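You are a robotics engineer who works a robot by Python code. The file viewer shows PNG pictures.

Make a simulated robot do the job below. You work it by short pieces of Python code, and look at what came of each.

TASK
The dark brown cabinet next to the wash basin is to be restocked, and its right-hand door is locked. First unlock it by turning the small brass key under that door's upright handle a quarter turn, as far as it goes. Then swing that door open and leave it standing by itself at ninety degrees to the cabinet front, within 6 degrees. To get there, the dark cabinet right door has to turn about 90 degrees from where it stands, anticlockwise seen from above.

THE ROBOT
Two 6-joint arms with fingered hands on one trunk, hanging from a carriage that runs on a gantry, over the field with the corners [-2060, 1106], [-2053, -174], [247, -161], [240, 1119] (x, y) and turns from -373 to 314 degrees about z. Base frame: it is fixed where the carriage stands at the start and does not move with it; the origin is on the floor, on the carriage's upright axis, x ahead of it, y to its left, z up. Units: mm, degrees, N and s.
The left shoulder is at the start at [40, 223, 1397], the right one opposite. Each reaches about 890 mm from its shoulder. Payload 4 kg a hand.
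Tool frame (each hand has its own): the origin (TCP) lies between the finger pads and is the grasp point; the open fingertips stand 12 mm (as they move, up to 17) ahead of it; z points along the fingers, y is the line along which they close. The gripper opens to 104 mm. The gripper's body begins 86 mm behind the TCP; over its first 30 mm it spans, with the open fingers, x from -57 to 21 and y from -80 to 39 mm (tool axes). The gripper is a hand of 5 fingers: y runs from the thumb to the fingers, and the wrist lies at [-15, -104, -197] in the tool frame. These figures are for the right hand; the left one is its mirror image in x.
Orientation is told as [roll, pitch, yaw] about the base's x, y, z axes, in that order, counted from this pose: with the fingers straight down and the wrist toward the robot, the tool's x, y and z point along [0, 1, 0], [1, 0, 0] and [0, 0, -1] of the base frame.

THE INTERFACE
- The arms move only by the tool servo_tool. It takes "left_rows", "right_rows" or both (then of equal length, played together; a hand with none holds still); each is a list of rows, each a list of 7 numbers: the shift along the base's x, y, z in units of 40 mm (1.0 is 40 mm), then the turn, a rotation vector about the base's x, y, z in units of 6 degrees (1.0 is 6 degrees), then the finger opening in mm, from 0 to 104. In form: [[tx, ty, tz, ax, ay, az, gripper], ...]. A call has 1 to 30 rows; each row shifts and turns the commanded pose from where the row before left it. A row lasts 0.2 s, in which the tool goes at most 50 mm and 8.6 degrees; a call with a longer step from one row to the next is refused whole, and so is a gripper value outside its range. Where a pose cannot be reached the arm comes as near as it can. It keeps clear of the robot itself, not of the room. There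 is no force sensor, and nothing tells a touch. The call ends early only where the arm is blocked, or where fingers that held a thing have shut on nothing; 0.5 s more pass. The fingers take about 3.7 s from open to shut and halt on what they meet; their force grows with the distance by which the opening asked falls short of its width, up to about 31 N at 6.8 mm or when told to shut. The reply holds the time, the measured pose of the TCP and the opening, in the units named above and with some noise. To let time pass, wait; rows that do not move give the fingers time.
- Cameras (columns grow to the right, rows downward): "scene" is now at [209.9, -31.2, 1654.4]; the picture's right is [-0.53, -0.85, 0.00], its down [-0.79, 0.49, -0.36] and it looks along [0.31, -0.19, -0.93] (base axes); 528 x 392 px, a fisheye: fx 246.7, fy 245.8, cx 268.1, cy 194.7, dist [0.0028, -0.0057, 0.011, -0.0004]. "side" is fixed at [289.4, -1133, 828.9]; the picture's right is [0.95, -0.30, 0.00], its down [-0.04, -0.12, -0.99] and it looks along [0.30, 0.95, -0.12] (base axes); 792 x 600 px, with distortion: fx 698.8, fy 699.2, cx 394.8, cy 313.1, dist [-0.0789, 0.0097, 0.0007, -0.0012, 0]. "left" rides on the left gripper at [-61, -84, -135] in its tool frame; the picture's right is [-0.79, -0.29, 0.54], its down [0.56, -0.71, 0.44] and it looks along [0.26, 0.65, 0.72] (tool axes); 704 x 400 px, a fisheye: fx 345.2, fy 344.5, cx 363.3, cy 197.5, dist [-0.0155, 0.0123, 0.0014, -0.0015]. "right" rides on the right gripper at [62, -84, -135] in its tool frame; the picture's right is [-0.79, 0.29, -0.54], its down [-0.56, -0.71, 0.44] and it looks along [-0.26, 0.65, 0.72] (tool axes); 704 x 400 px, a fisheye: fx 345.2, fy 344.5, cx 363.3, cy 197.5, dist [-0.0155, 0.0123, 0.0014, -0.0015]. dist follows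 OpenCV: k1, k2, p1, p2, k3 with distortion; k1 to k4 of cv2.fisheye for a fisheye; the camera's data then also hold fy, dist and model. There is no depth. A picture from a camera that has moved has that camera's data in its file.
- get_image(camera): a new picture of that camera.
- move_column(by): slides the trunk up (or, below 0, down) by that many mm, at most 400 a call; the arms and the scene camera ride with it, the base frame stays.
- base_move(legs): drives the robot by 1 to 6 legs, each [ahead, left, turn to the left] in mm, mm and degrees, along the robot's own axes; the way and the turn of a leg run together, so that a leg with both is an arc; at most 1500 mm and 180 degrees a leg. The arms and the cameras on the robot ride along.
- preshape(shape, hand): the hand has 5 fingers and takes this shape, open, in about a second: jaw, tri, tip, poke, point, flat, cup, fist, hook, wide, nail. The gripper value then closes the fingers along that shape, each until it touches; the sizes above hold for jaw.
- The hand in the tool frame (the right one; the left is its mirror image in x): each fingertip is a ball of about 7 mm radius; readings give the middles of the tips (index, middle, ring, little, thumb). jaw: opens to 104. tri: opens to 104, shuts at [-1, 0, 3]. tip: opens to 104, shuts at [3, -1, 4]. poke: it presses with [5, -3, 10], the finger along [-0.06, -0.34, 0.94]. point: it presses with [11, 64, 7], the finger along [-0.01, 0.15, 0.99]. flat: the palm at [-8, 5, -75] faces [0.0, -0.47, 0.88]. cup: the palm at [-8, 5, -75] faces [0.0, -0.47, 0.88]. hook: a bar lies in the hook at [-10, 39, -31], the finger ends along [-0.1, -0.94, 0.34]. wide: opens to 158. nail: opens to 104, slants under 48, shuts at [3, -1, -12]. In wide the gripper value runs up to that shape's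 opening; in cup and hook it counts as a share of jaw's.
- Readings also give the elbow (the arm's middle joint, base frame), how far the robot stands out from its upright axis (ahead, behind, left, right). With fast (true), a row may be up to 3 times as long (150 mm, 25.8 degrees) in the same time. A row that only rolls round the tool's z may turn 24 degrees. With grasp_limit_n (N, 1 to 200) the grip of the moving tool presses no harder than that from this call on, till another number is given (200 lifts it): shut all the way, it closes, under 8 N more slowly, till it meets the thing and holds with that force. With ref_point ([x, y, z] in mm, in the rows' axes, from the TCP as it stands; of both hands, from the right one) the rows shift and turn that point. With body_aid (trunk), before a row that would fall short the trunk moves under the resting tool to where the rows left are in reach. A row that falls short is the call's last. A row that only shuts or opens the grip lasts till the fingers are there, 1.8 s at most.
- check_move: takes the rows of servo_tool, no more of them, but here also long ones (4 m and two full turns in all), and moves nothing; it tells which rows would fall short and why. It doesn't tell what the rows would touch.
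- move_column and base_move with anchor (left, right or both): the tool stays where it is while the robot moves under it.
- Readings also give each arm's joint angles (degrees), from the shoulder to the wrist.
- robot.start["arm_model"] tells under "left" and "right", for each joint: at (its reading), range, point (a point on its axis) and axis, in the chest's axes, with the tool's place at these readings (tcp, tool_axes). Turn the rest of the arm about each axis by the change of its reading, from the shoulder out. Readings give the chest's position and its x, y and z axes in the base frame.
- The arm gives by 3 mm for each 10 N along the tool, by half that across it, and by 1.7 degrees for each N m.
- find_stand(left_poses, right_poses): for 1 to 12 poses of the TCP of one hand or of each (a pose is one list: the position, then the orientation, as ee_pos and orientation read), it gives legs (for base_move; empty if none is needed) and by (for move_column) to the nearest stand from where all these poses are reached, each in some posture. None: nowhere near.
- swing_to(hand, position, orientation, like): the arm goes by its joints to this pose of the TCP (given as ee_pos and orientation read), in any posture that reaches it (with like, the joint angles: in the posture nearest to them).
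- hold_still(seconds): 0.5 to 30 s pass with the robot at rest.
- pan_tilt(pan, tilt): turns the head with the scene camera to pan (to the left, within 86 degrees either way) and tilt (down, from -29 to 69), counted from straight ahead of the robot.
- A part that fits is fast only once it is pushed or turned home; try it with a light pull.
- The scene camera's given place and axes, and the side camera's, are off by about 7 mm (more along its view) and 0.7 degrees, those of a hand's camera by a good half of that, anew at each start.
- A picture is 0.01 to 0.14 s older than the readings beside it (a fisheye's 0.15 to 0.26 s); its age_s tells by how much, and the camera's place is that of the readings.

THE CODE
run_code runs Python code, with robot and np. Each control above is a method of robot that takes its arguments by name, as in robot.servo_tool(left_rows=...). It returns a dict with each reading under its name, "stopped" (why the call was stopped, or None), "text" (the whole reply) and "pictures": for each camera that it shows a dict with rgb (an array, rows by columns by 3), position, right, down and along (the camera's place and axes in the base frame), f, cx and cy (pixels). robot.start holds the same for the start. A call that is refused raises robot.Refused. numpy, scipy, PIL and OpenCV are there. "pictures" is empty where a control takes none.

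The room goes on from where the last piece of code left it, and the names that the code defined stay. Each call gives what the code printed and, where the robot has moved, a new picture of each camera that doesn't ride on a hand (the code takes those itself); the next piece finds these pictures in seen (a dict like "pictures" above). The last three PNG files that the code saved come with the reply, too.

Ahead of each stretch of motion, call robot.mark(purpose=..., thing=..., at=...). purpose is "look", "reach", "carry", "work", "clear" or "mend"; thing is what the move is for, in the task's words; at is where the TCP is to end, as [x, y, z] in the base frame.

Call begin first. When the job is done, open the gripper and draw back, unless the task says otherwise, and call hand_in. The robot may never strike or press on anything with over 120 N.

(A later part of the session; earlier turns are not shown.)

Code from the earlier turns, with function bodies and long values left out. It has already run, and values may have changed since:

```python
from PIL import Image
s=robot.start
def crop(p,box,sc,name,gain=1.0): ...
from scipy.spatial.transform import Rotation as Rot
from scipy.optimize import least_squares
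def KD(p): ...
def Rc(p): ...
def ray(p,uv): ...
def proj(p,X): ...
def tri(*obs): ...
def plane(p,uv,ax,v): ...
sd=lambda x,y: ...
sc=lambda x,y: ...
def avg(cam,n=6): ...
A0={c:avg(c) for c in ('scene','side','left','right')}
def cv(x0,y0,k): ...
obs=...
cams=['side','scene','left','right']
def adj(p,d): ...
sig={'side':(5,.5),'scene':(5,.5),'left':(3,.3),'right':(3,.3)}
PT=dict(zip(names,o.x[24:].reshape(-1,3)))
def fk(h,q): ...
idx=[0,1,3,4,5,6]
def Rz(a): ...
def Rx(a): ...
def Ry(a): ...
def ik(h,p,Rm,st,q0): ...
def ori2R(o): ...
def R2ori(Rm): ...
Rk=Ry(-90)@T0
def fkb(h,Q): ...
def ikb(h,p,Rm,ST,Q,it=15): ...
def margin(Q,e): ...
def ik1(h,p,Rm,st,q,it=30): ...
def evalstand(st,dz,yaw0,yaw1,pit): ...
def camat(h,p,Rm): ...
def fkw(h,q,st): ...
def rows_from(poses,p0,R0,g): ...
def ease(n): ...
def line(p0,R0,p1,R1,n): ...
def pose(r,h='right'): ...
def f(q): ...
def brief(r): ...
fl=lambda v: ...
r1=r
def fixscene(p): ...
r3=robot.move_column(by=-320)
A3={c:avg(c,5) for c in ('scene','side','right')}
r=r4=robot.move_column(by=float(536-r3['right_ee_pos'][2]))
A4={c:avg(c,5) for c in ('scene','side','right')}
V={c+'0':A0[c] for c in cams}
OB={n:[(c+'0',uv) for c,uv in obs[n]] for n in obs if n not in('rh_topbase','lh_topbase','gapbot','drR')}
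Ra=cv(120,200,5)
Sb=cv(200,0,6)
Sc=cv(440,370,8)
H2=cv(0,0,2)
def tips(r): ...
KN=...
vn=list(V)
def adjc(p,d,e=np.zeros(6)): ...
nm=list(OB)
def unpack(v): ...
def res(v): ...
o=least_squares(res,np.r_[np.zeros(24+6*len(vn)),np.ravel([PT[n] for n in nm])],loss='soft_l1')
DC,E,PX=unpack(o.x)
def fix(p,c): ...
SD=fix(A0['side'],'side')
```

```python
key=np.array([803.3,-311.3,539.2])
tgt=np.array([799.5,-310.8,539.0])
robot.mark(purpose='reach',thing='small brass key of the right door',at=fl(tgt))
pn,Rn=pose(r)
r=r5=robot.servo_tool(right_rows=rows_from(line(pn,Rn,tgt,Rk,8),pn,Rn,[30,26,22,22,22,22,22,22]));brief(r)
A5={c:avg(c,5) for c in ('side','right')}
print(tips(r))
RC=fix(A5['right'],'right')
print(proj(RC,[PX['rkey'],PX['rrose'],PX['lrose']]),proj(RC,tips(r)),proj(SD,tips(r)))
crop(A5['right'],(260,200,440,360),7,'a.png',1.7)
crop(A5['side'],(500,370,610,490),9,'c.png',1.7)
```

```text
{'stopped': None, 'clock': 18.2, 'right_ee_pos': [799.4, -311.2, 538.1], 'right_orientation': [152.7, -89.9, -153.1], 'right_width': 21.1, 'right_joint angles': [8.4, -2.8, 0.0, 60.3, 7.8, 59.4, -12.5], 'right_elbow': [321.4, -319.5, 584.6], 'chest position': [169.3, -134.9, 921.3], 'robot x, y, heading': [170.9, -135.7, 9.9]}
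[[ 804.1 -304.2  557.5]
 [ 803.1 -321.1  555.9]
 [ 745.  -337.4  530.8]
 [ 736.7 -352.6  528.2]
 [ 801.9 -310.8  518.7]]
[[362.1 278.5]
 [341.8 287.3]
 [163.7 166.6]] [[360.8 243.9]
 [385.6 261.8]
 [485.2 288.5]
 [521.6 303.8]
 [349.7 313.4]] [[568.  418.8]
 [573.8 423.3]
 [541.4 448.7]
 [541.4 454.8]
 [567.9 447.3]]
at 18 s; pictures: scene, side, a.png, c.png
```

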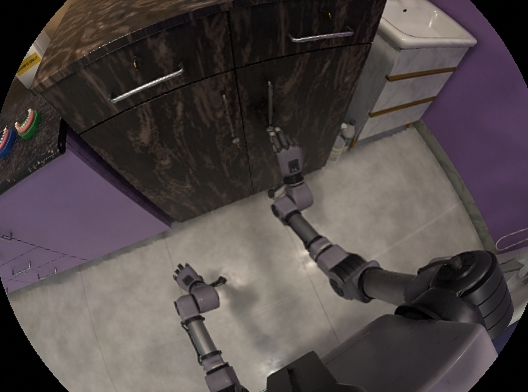

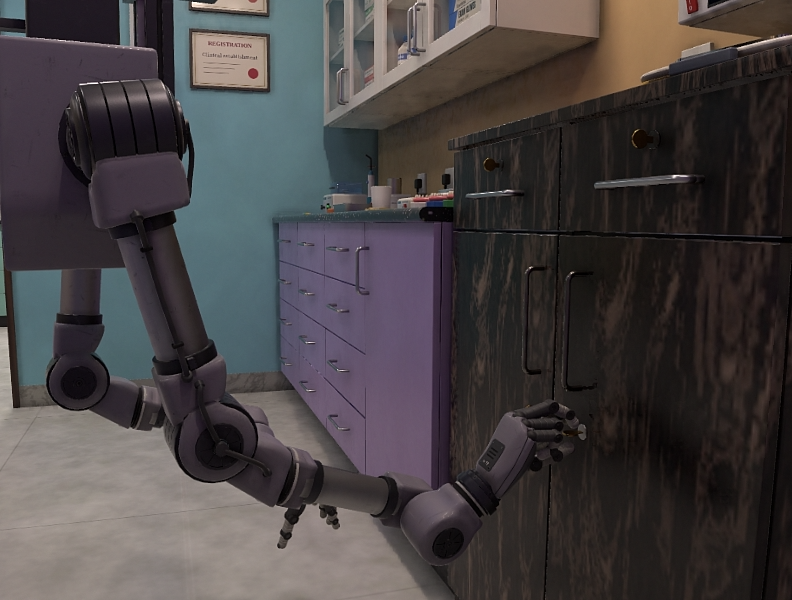

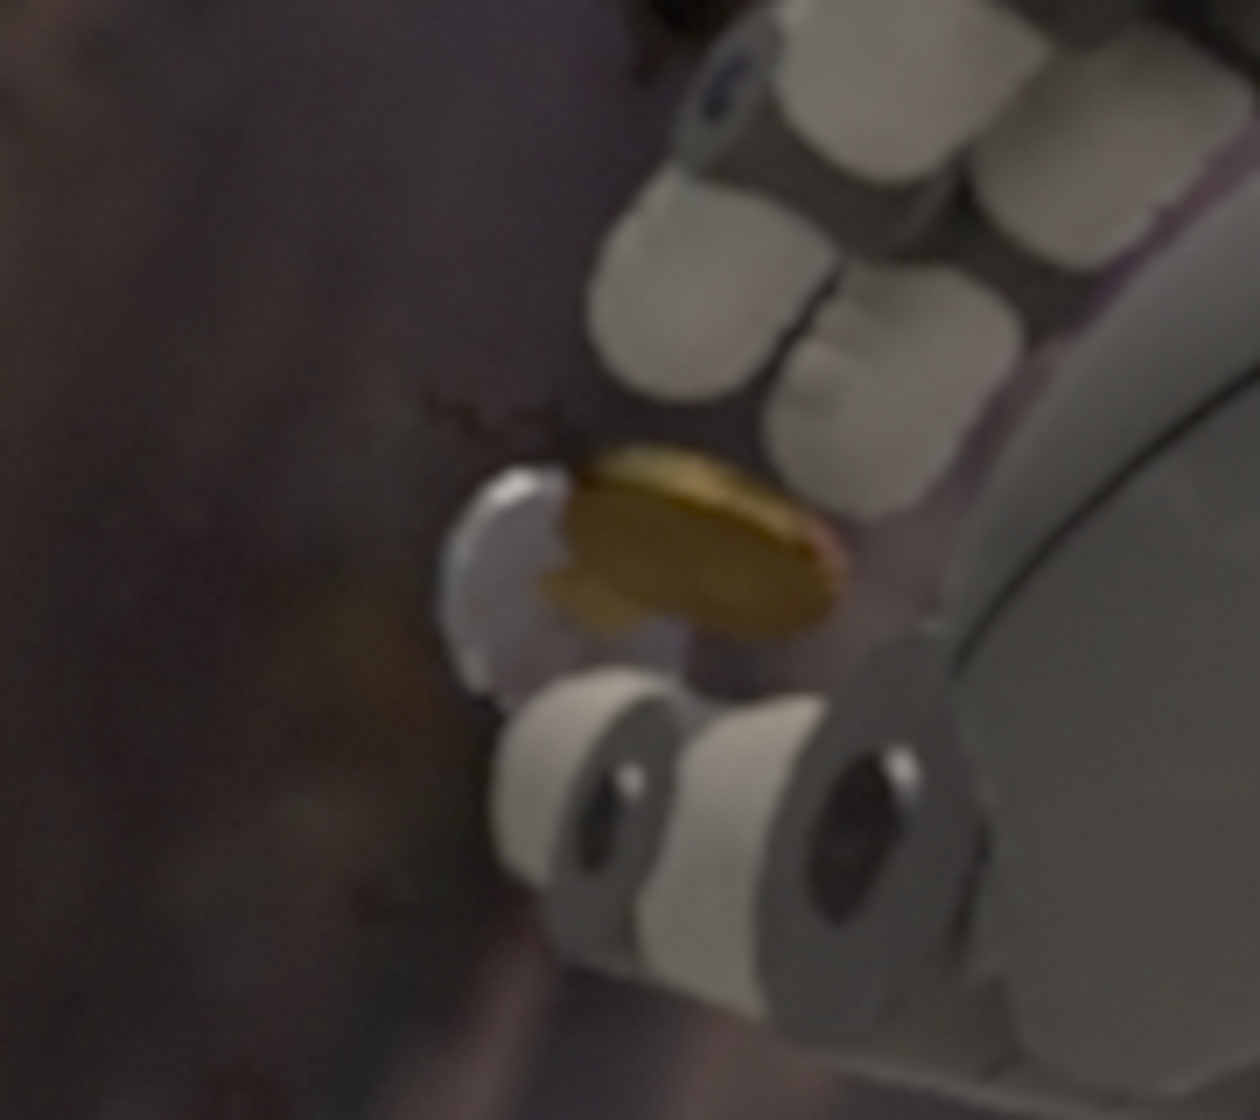

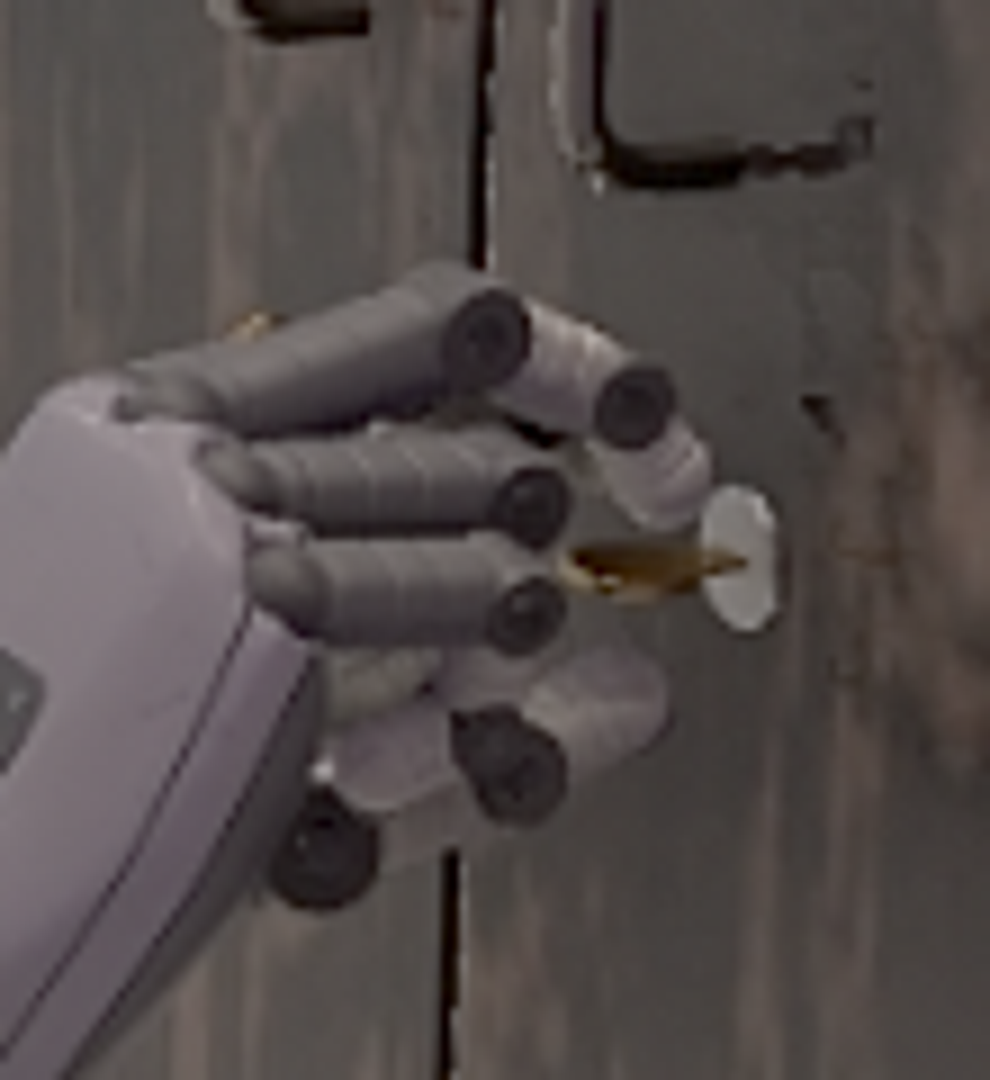

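```python
robot.mark(purpose='reach',thing='small brass key of the right door',at=[799.5,-309.5,539])
r=r6=robot.servo_tool(right_rows=[[0,1.6/40,0.6/40,0,0,0,14],[0,0,0,0,0,0,0]],grasp_limit_n=20);brief(r);print(tips(r))
A6={c:avg(c,4) for c in ('side','right')}
def side_by(ims,box,k,name,g=1.7):
    out=[]
    for p in ims:
        a=np.clip(255*(p['rgb'].astype(float)/255)**(1/g),0,255).astype(np.uint8)
        im=Image.fromarray(a).crop(box);out.append(np.array(im.resize((im.width*k,im.height*k),Image.BICUBIC)))
    Image.fromarray(np.hstack(out)).save(name)
if not r['stopped']:
    robot.mark(purpose='work',thing='small brass key of the right door',at=[799.5,-309.5,539])
    r=r7=robot.servo_tool(right_rows=[[0,0,0,3.5/6,0,0,0]]*4);brief(r);print(tips(r),r['right_fingertips'],r6['right_fingertips'])
A7={c:avg(c,4) for c in ('side','right')}
side_by([A6['right'],A7['right']],(300,220,420,340),6,'a.png')
side_by([A6['side'],A7['side']],(520,390,600,470),9,'c.png')
```

```text
{'stopped': None, 'clock': 19.7, 'right_ee_pos': [799.8, -310.6, 539.4], 'right_orientation': [162.7, -89.8, -162.6], 'right_width': 0.0, 'right_joint angles': [8.5, -2.7, 0.0, 60.1, 7.4, 59.5, -11.9], 'right_elbow': [321.4, -319.5, 584.6], 'chest position': [169.8, -135.0, 921.4], 'robot x, y, heading': [170.9, -135.7, 9.9]}
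[[ 803.5 -304.6  547. ]
 [ 804.3 -320.9  546.3]
 [ 742.8 -336.5  532.5]
 [ 736.9 -352.5  530.1]
 [ 803.7 -311.3  533.1]]
{'stopped': None, 'clock': 20.9, 'right_ee_pos': [798.8, -309.4, 539.0], 'right_orientation': [90.2, -76.4, -89.9], 'right_width': 0.0, 'right_joint angles': [8.7, -5.1, 0.0, 62.0, 15.5, 58.9, -7.6], 'right_elbow': [320.7, -307.7, 585.2], 'chest position': [169.8, -134.9, 921.4], 'robot x, y, heading': [170.9, -135.7, 9.9]}
[[ 802.9 -305.   546.2]
 [ 803.4 -321.   543.3]
 [ 734.3 -335.4  527.5]
 [ 729.8 -350.1  521.3]
 [ 800.6 -309.5  533.3]] [[6.0, 6.0, 4.1], [-10.3, 6.9, 4.5], [-27.6, -5.1, -64.6], [-43.4, -7.7, -69.2], [-1.4, -5.5, 1.8]] [[6.0, 7.6, 3.7], [-10.3, 6.9, 4.5], [-25.8, -6.7, -57.1], [-41.8, -9.0, -63.0], [-0.7, -6.3, 3.9]]
at 21 s; pictures: scene, side, a.png, c.png
```

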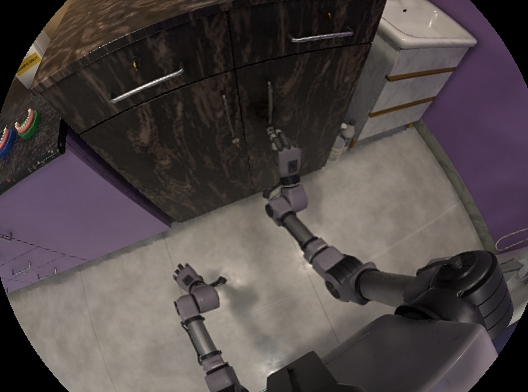

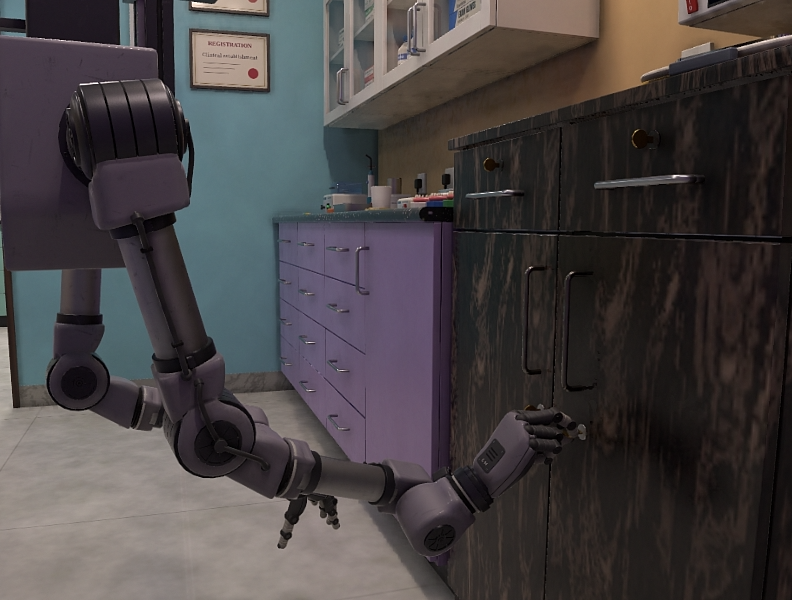

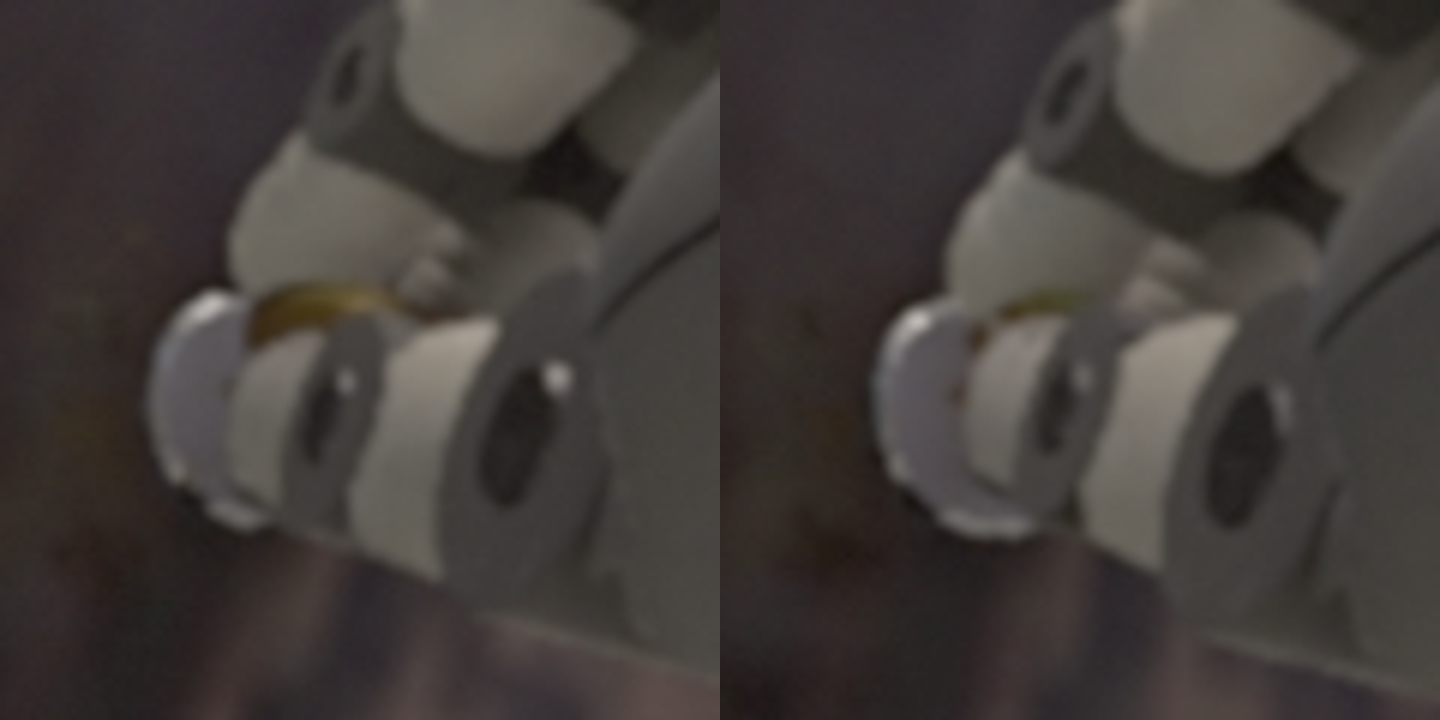

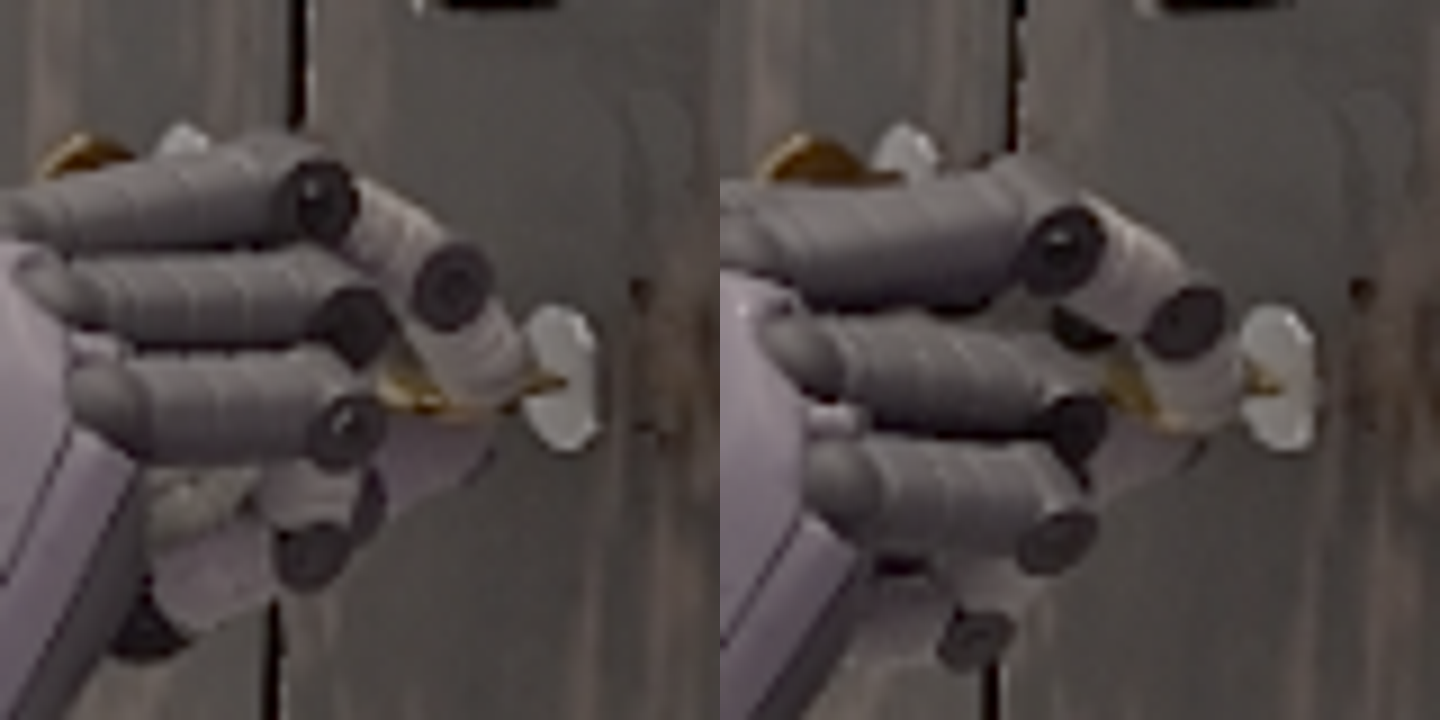

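```python
robot.mark(purpose='work',thing='small brass key of the right door',at=[799.5,-310,540])
st=[5,6,6,6,6,6,6,6,6,6,6,5,4,3,2]
print(sum(st)+14)
r=r8=robot.servo_tool(right_rows=[[0,0,0,a/6,0,0,0] for a in st],ref_point=[0,-0.7,0.1]);brief(r);print(tips(r),r['right_fingertips'])
print(np.degrees(Rot.from_matrix(pose(r)[1]@Rk.T).as_rotvec()))
A8={c:avg(c,4) for c in ('side','right','scene')}
side_by([A7['right'],A8['right']],(300,220,420,340),6,'a.png')
side_by([A7['side'],A8['side']],(520,390,600,470),9,'c.png')
crop(A8['right'],(0,0,704,400),2,'b.png',1.7)
```

```text
93
{'stopped': None, 'clock': 22.6, 'right_ee_pos': [799.1, -310.7, 541.4], 'right_orientation': [90.3, -34.0, -90.3], 'right_width': 0.0, 'right_joint angles': [7.3, -11.4, 0.0, 75.3, 46.2, 51.5, -1.1], 'right_elbow': [308.6, -268.2, 591.1], 'chest position': [169.0, -136.4, 919.2], 'robot x, y, heading': [170.9, -135.7, 9.9]}
[[ 803.2 -312.3  549.7]
 [ 803.5 -321.1  536.7]
 [ 734.3 -322.1  516.3]
 [ 728.6 -329.3  501.3]
 [ 801.  -307.3  538.6]] [[6.0, 6.0, 4.1], [-9.7, 6.0, 4.4], [-27.0, -4.3, -64.9], [-43.5, -6.7, -70.6], [-0.4, -4.4, 1.9]]
[56.  -0.3 -0. ]
at 23 s; pictures: scene, side, a.png, c.png, b.png
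```

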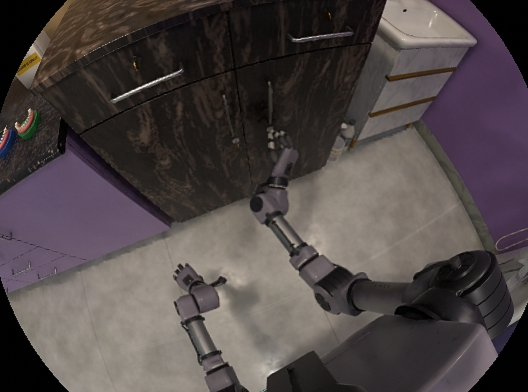

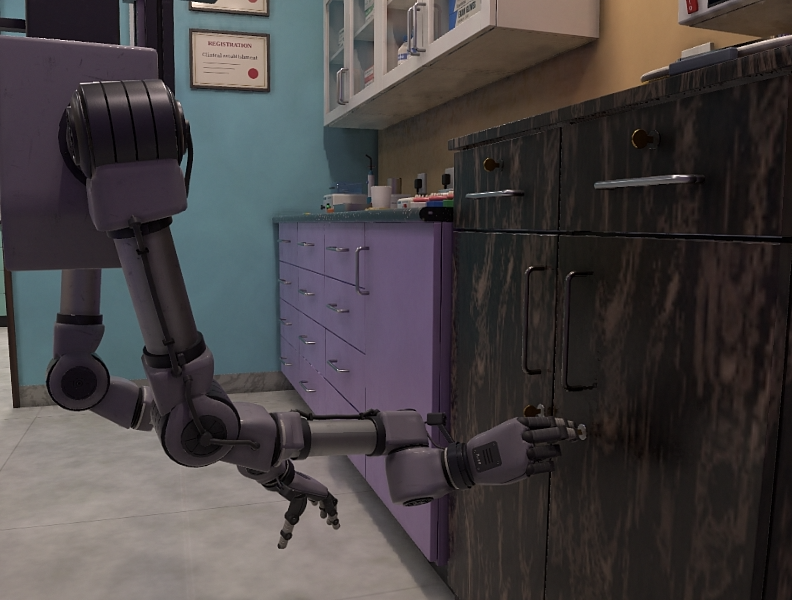

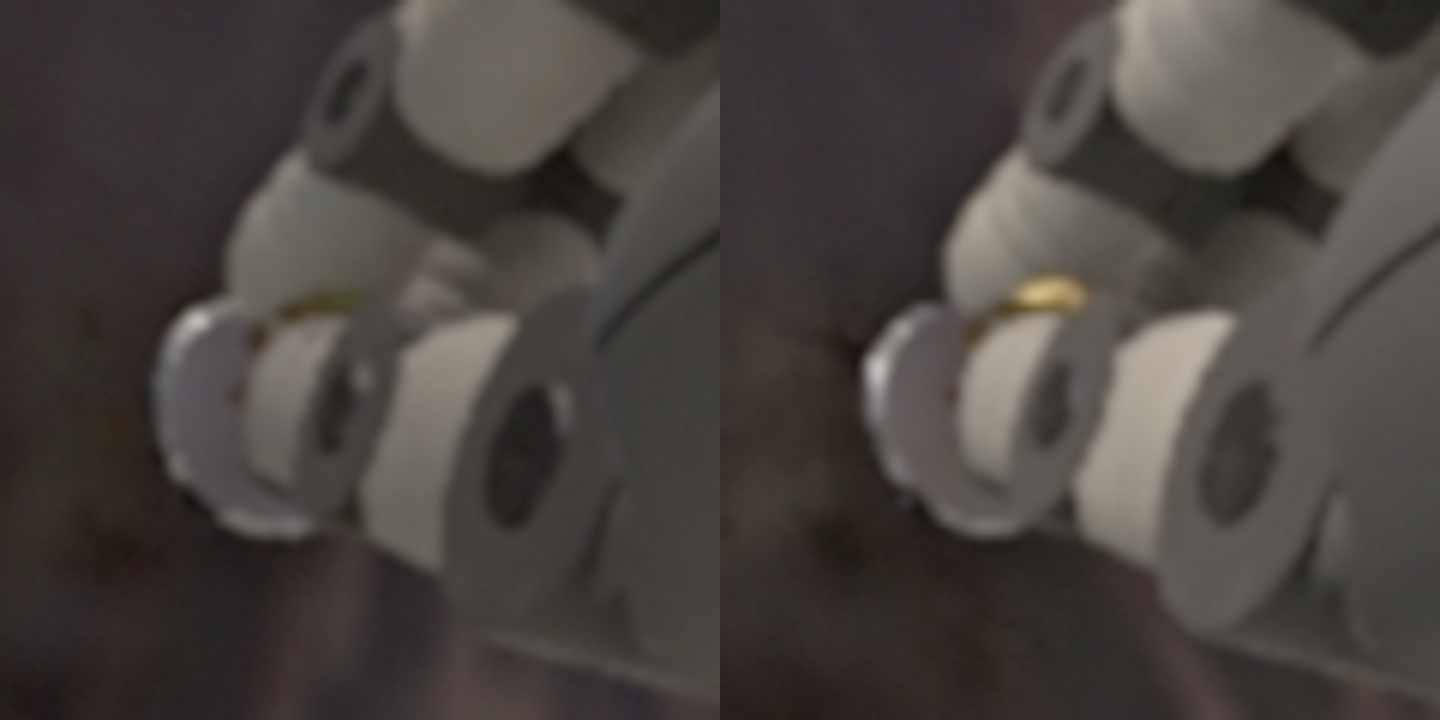

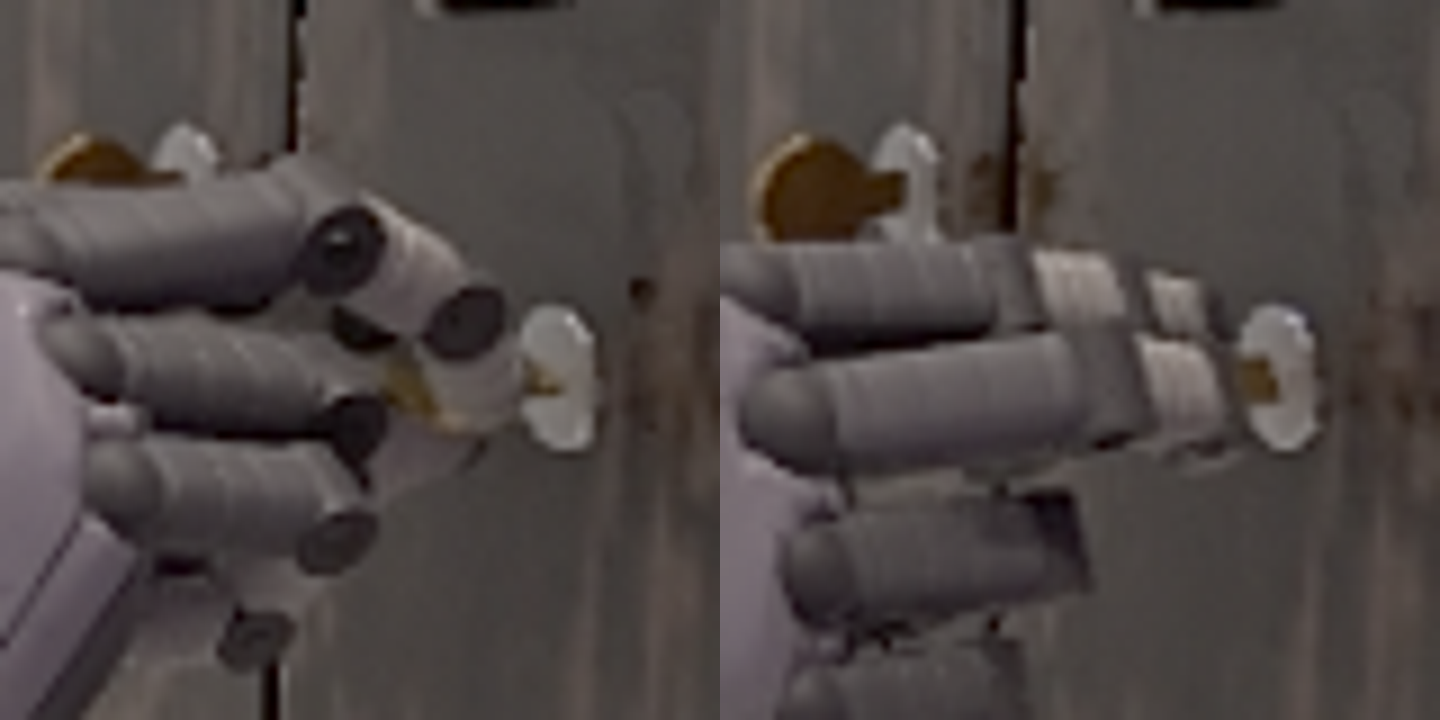

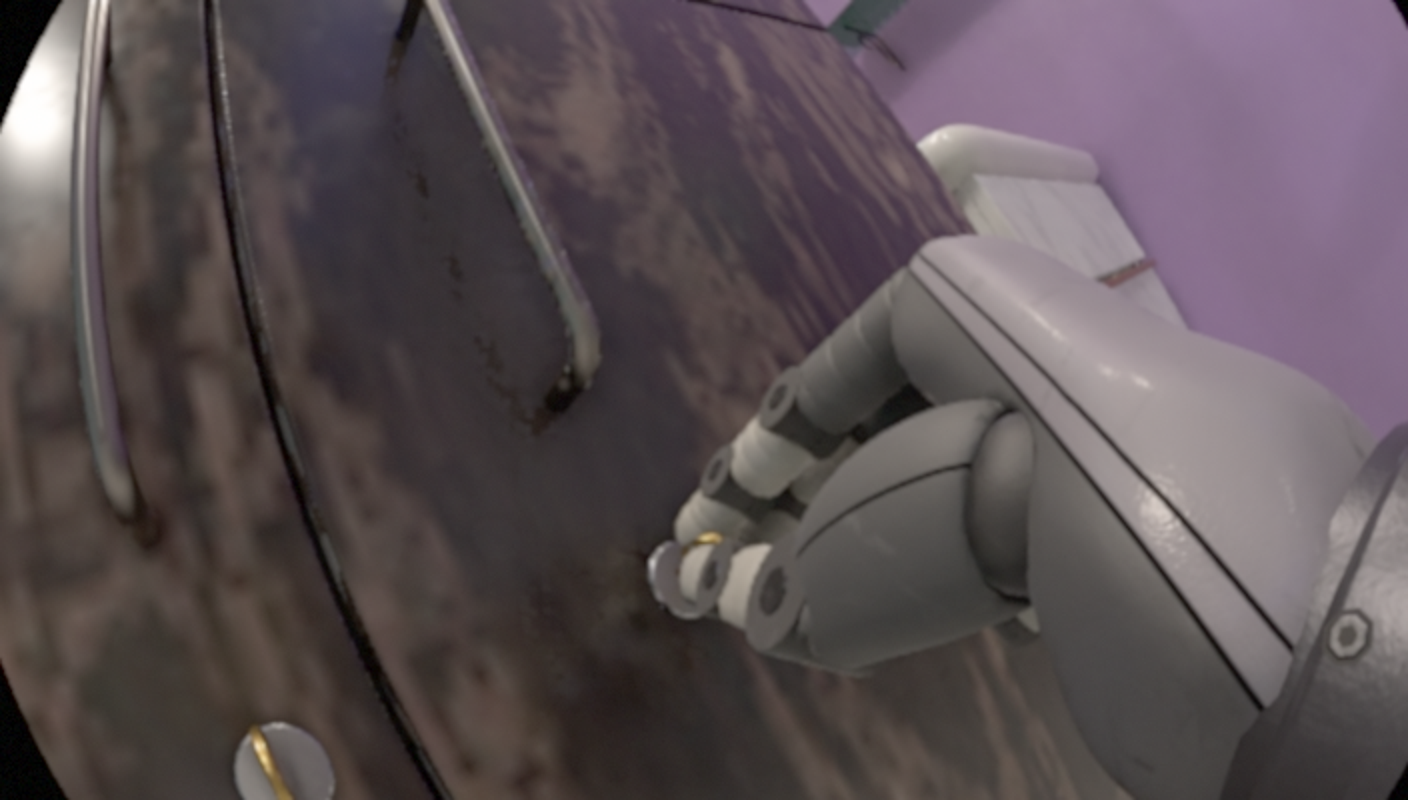

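```python
print(r8['text'])
print(robot.check_move(right_rows=[[0,0,0,a/6,0,0,0] for a in [4,5,6,6,6,5,3,2]])['text'])
```

```text
clock: 22.6
left_ee_pos: [515.8, 123.6, 241.8]
left_orientation: [8.3, -3.8, 24.9]
left_width: 103.5
left_shape: jaw
left_fingertips: [[-10.9, 57.9, 2.9], [10.6, 58.9, 4.0], [30.6, 59.1, -0.5], [54.6, 55.0, -18.4], [0.0, -59.1, 1.9]]
left_joint angles: [-12.3, -2.0, 0.0, 85.5, 150.1, 37.9, -150.3]
left_elbow: [130.6, 71.5, 577.8]
right_ee_pos: [799.1, -310.7, 541.4]
right_orientation: [90.3, -34.0, -90.3]
right_width: 0.0
right_shape: tri
right_fingertips: [[6.0, 6.0, 4.1], [-9.7, 6.0, 4.4], [-27.0, -4.3, -64.9], [-43.5, -6.7, -70.6], [-0.4, -4.4, 1.9]]
right_joint angles: [7.3, -11.4, 0.0, 75.3, 46.2, 51.5, -1.1]
right_elbow: [308.6, -268.2, 591.1]
right hand out of reach, approached as far as the arm can: row 8 (row 8: the arm would meet the robot's body; short by 0.0 mm and 5.0 degrees)
right joints allow a turn about the tool's z of: [0.0, -220.0]
trunk travel left (down, up): [-93.0, 707.0]
robot x, y, heading: [170.9, -135.7, 9.9]
stands out: [607.0, 94.0, 280.0, 323.0]
chest position: [169.0, -136.4, 919.2]
chest axes: [[0.9858, 0.1678, 0.0002], [-0.1678, 0.9858, -0.0005], [-0.0003, 0.0005, 1.0]]
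head pan, tilt: [-32.0, 68.8]
right hand would fall short: row 1, 2, 3, 4, 5, 6, 7 (row 1: the arm would meet the robot's body; short by 0.0 mm and 4.0 degrees; another posture of the arm reaches the last pose; with body_aid the robot looks for a place from which the rows are in reach)
right fingertips at the last pose, as now bent (base frame): [[803.0, -316.0, 546.0], [803.0, -315.0, 530.0], [734.0, -305.0, 513.0], [728.0, -301.0, 497.0], [801.0, -305.0, 540.0]]
at 23 s; pictures: scene, side
```

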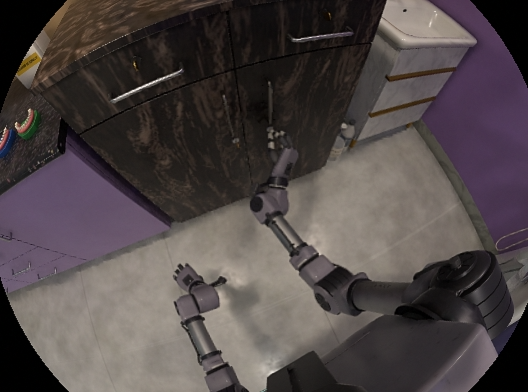

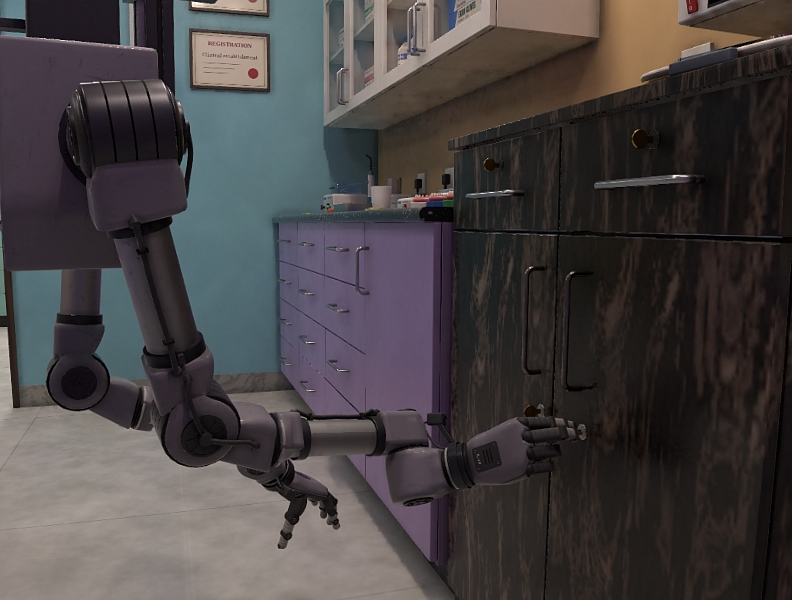

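```python
def stand(r): 
    ax=np.array(r['chest axes']);return np.array([*r['chest position'],np.degrees(np.arctan2(ax[0][1],ax[0][0]))])
pn,Rn=pose(r);q=np.array(r['right_joint angles'])[idx]
pin=np.array([803,-310.7,540.5])
plans={}
for yw in(0,2,3,4):
    angs=[60,65,71,77,83,88,92,94];ps=[]
    for i,a in enumerate(angs):
        w=min(1,(i+1)/3);Rm=Rz(yw*w)@Rx(a)@Rk
        c=(1-w)*(pn+3.7*Rn[:,2])+w*pin
        ps.append((c-3.7*Rm[:,2],Rm))
    print(yw,[ik1('right',p,Rm,stand(r),q)[0][1].round(1) for p,Rm in [(pn,Rn)]+ps])
    plans[yw]=rows_from(ps,pn,Rn,0)
    print(robot.check_move(right_rows=plans[yw])['text'].split('\n')[0])
```

```text
0 [np.float64(-11.5), np.float64(-11.8), np.float64(-12.1), np.float64(-12.3), np.float64(-12.4), np.float64(-12.2), np.float64(-12.0), np.float64(-11.6), np.float64(-11.4)]
right hand would fall short: row 1, 2, 3, 4, 5, 6, 7 (row 1: the arm would meet the robot's body; short by 0.0 mm and 4.0 degrees; another posture of the arm reaches the last pose; with body_aid the robot looks for a place from which the rows are in reach)
2 [np.float64(-11.5), np.float64(-11.6), np.float64(-11.7), np.float64(-11.7), np.float64(-11.7), np.float64(-11.4), np.float64(-11.0), np.float64(-10.6), np.float64(-10.4)]
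right hand would fall short: row 1, 2, 3, 4, 5, 6, 7 (row 1: the arm would meet the robot's body; short by 0.0 mm and 3.0 degrees; another posture of the arm reaches the last pose; with body_aid the robot looks for a place from which the rows are in reach)
3 [np.float64(-11.5), np.float64(-11.5), np.float64(-11.5), np.float64(-11.3), np.float64(-11.3), np.float64(-11.0), np.float64(-10.6), np.float64(-10.1), np.float64(-9.9)]
every row is in reach
4 [np.float64(-11.5), np.float64(-11.4), np.float64(-11.3), np.float64(-11.0), np.float64(-10.9), np.float64(-10.5), np.float64(-10.1), np.float64(-9.6), np.float64(-9.3)]
every row is in reach
at 23 s; pictures: scene, side
```

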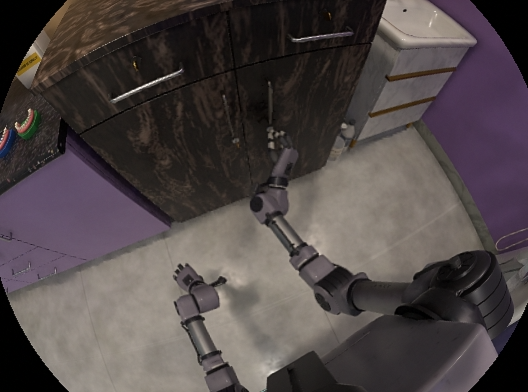

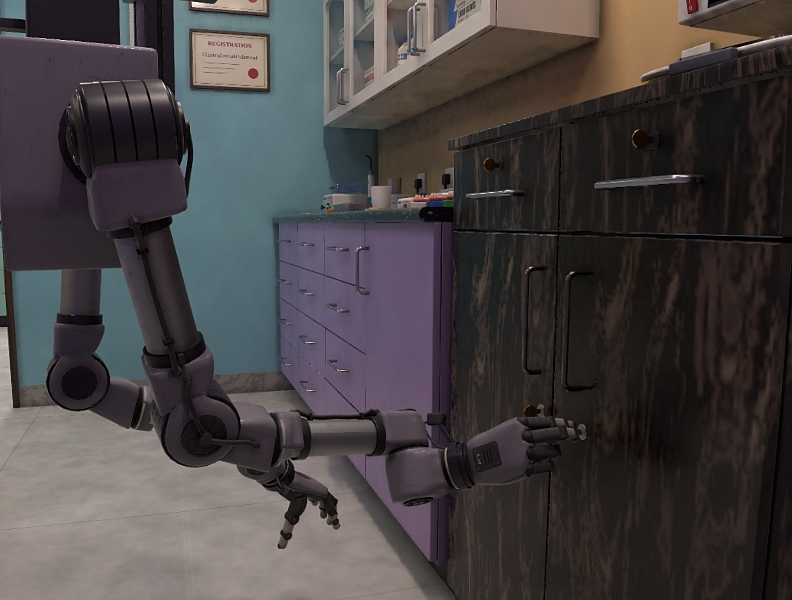

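```python
angs=[60,65,71,77,83,89,93,96];ps=[]
for i,a in enumerate(angs):
    w=min(1,(i+1)/3);Rm=Rz(4*w)@Rx(a)@Rk
    c=(1-w)*(pn+3.7*Rn[:,2])+w*pin
    ps.append((c-3.7*Rm[:,2],Rm))
robot.mark(purpose='work',thing='small brass key of the right door',at=fl(ps[-1][0]))
r=r9=robot.servo_tool(right_rows=rows_from(ps,pn,Rn,0))
def brief(r):
    print({k:r[k] for k in ('stopped','clock','right_ee_pos','right_orientation','right_width','right_joint angles','right_elbow','chest position','robot x, y, heading') if k in r})
    for l in r['text'].split('\n'):
        if l.split(':')[0] not in s: print('  >',l)
brief(r);print(tips(r),r['right_fingertips'])
print(np.degrees(Rot.from_matrix(pose(r)[1]@Rk.T).as_rotvec()))
A9={c:avg(c,4) for c in ('side','right','scene')}
side_by([A8['right'],A9['right']],(300,220,420,340),6,'a.png')
side_by([A8['side'],A9['side']],(520,390,600,470),9,'c.png')
crop(A9['right'],(0,0,704,400),2,'b.png',1.7)
```

```text
{'stopped': None, 'clock': 24.7, 'right_ee_pos': [800.0, -313.0, 541.8], 'right_orientation': [90.1, 5.8, -86.0], 'right_width': 0.0, 'right_joint angles': [2.7, -8.8, 0.0, 95.6, 95.3, 43.1, -11.3], 'right_elbow': [281.9, -289.7, 581.9], 'chest position': [168.9, -136.8, 919.3], 'robot x, y, heading': [170.9, -135.7, 9.9]}
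  > right joints allow a turn about the tool's z of: [60.0, -260.0]
[[ 804.4 -318.6  547. ]
 [ 804.4 -318.4  531.8]
 [ 734.8 -310.5  515.3]
 [ 728.9 -306.9  499.1]
 [ 802.6 -307.3  543. ]] [[5.8, 5.3, 4.0], [-9.4, 6.7, 4.0], [-27.0, -4.3, -64.9], [-43.5, -6.7, -70.6], [0.6, -5.6, 3.0]]
[95.8  3.3  3.1]
at 25 s; pictures: scene, side, a.png, c.png, b.png
```

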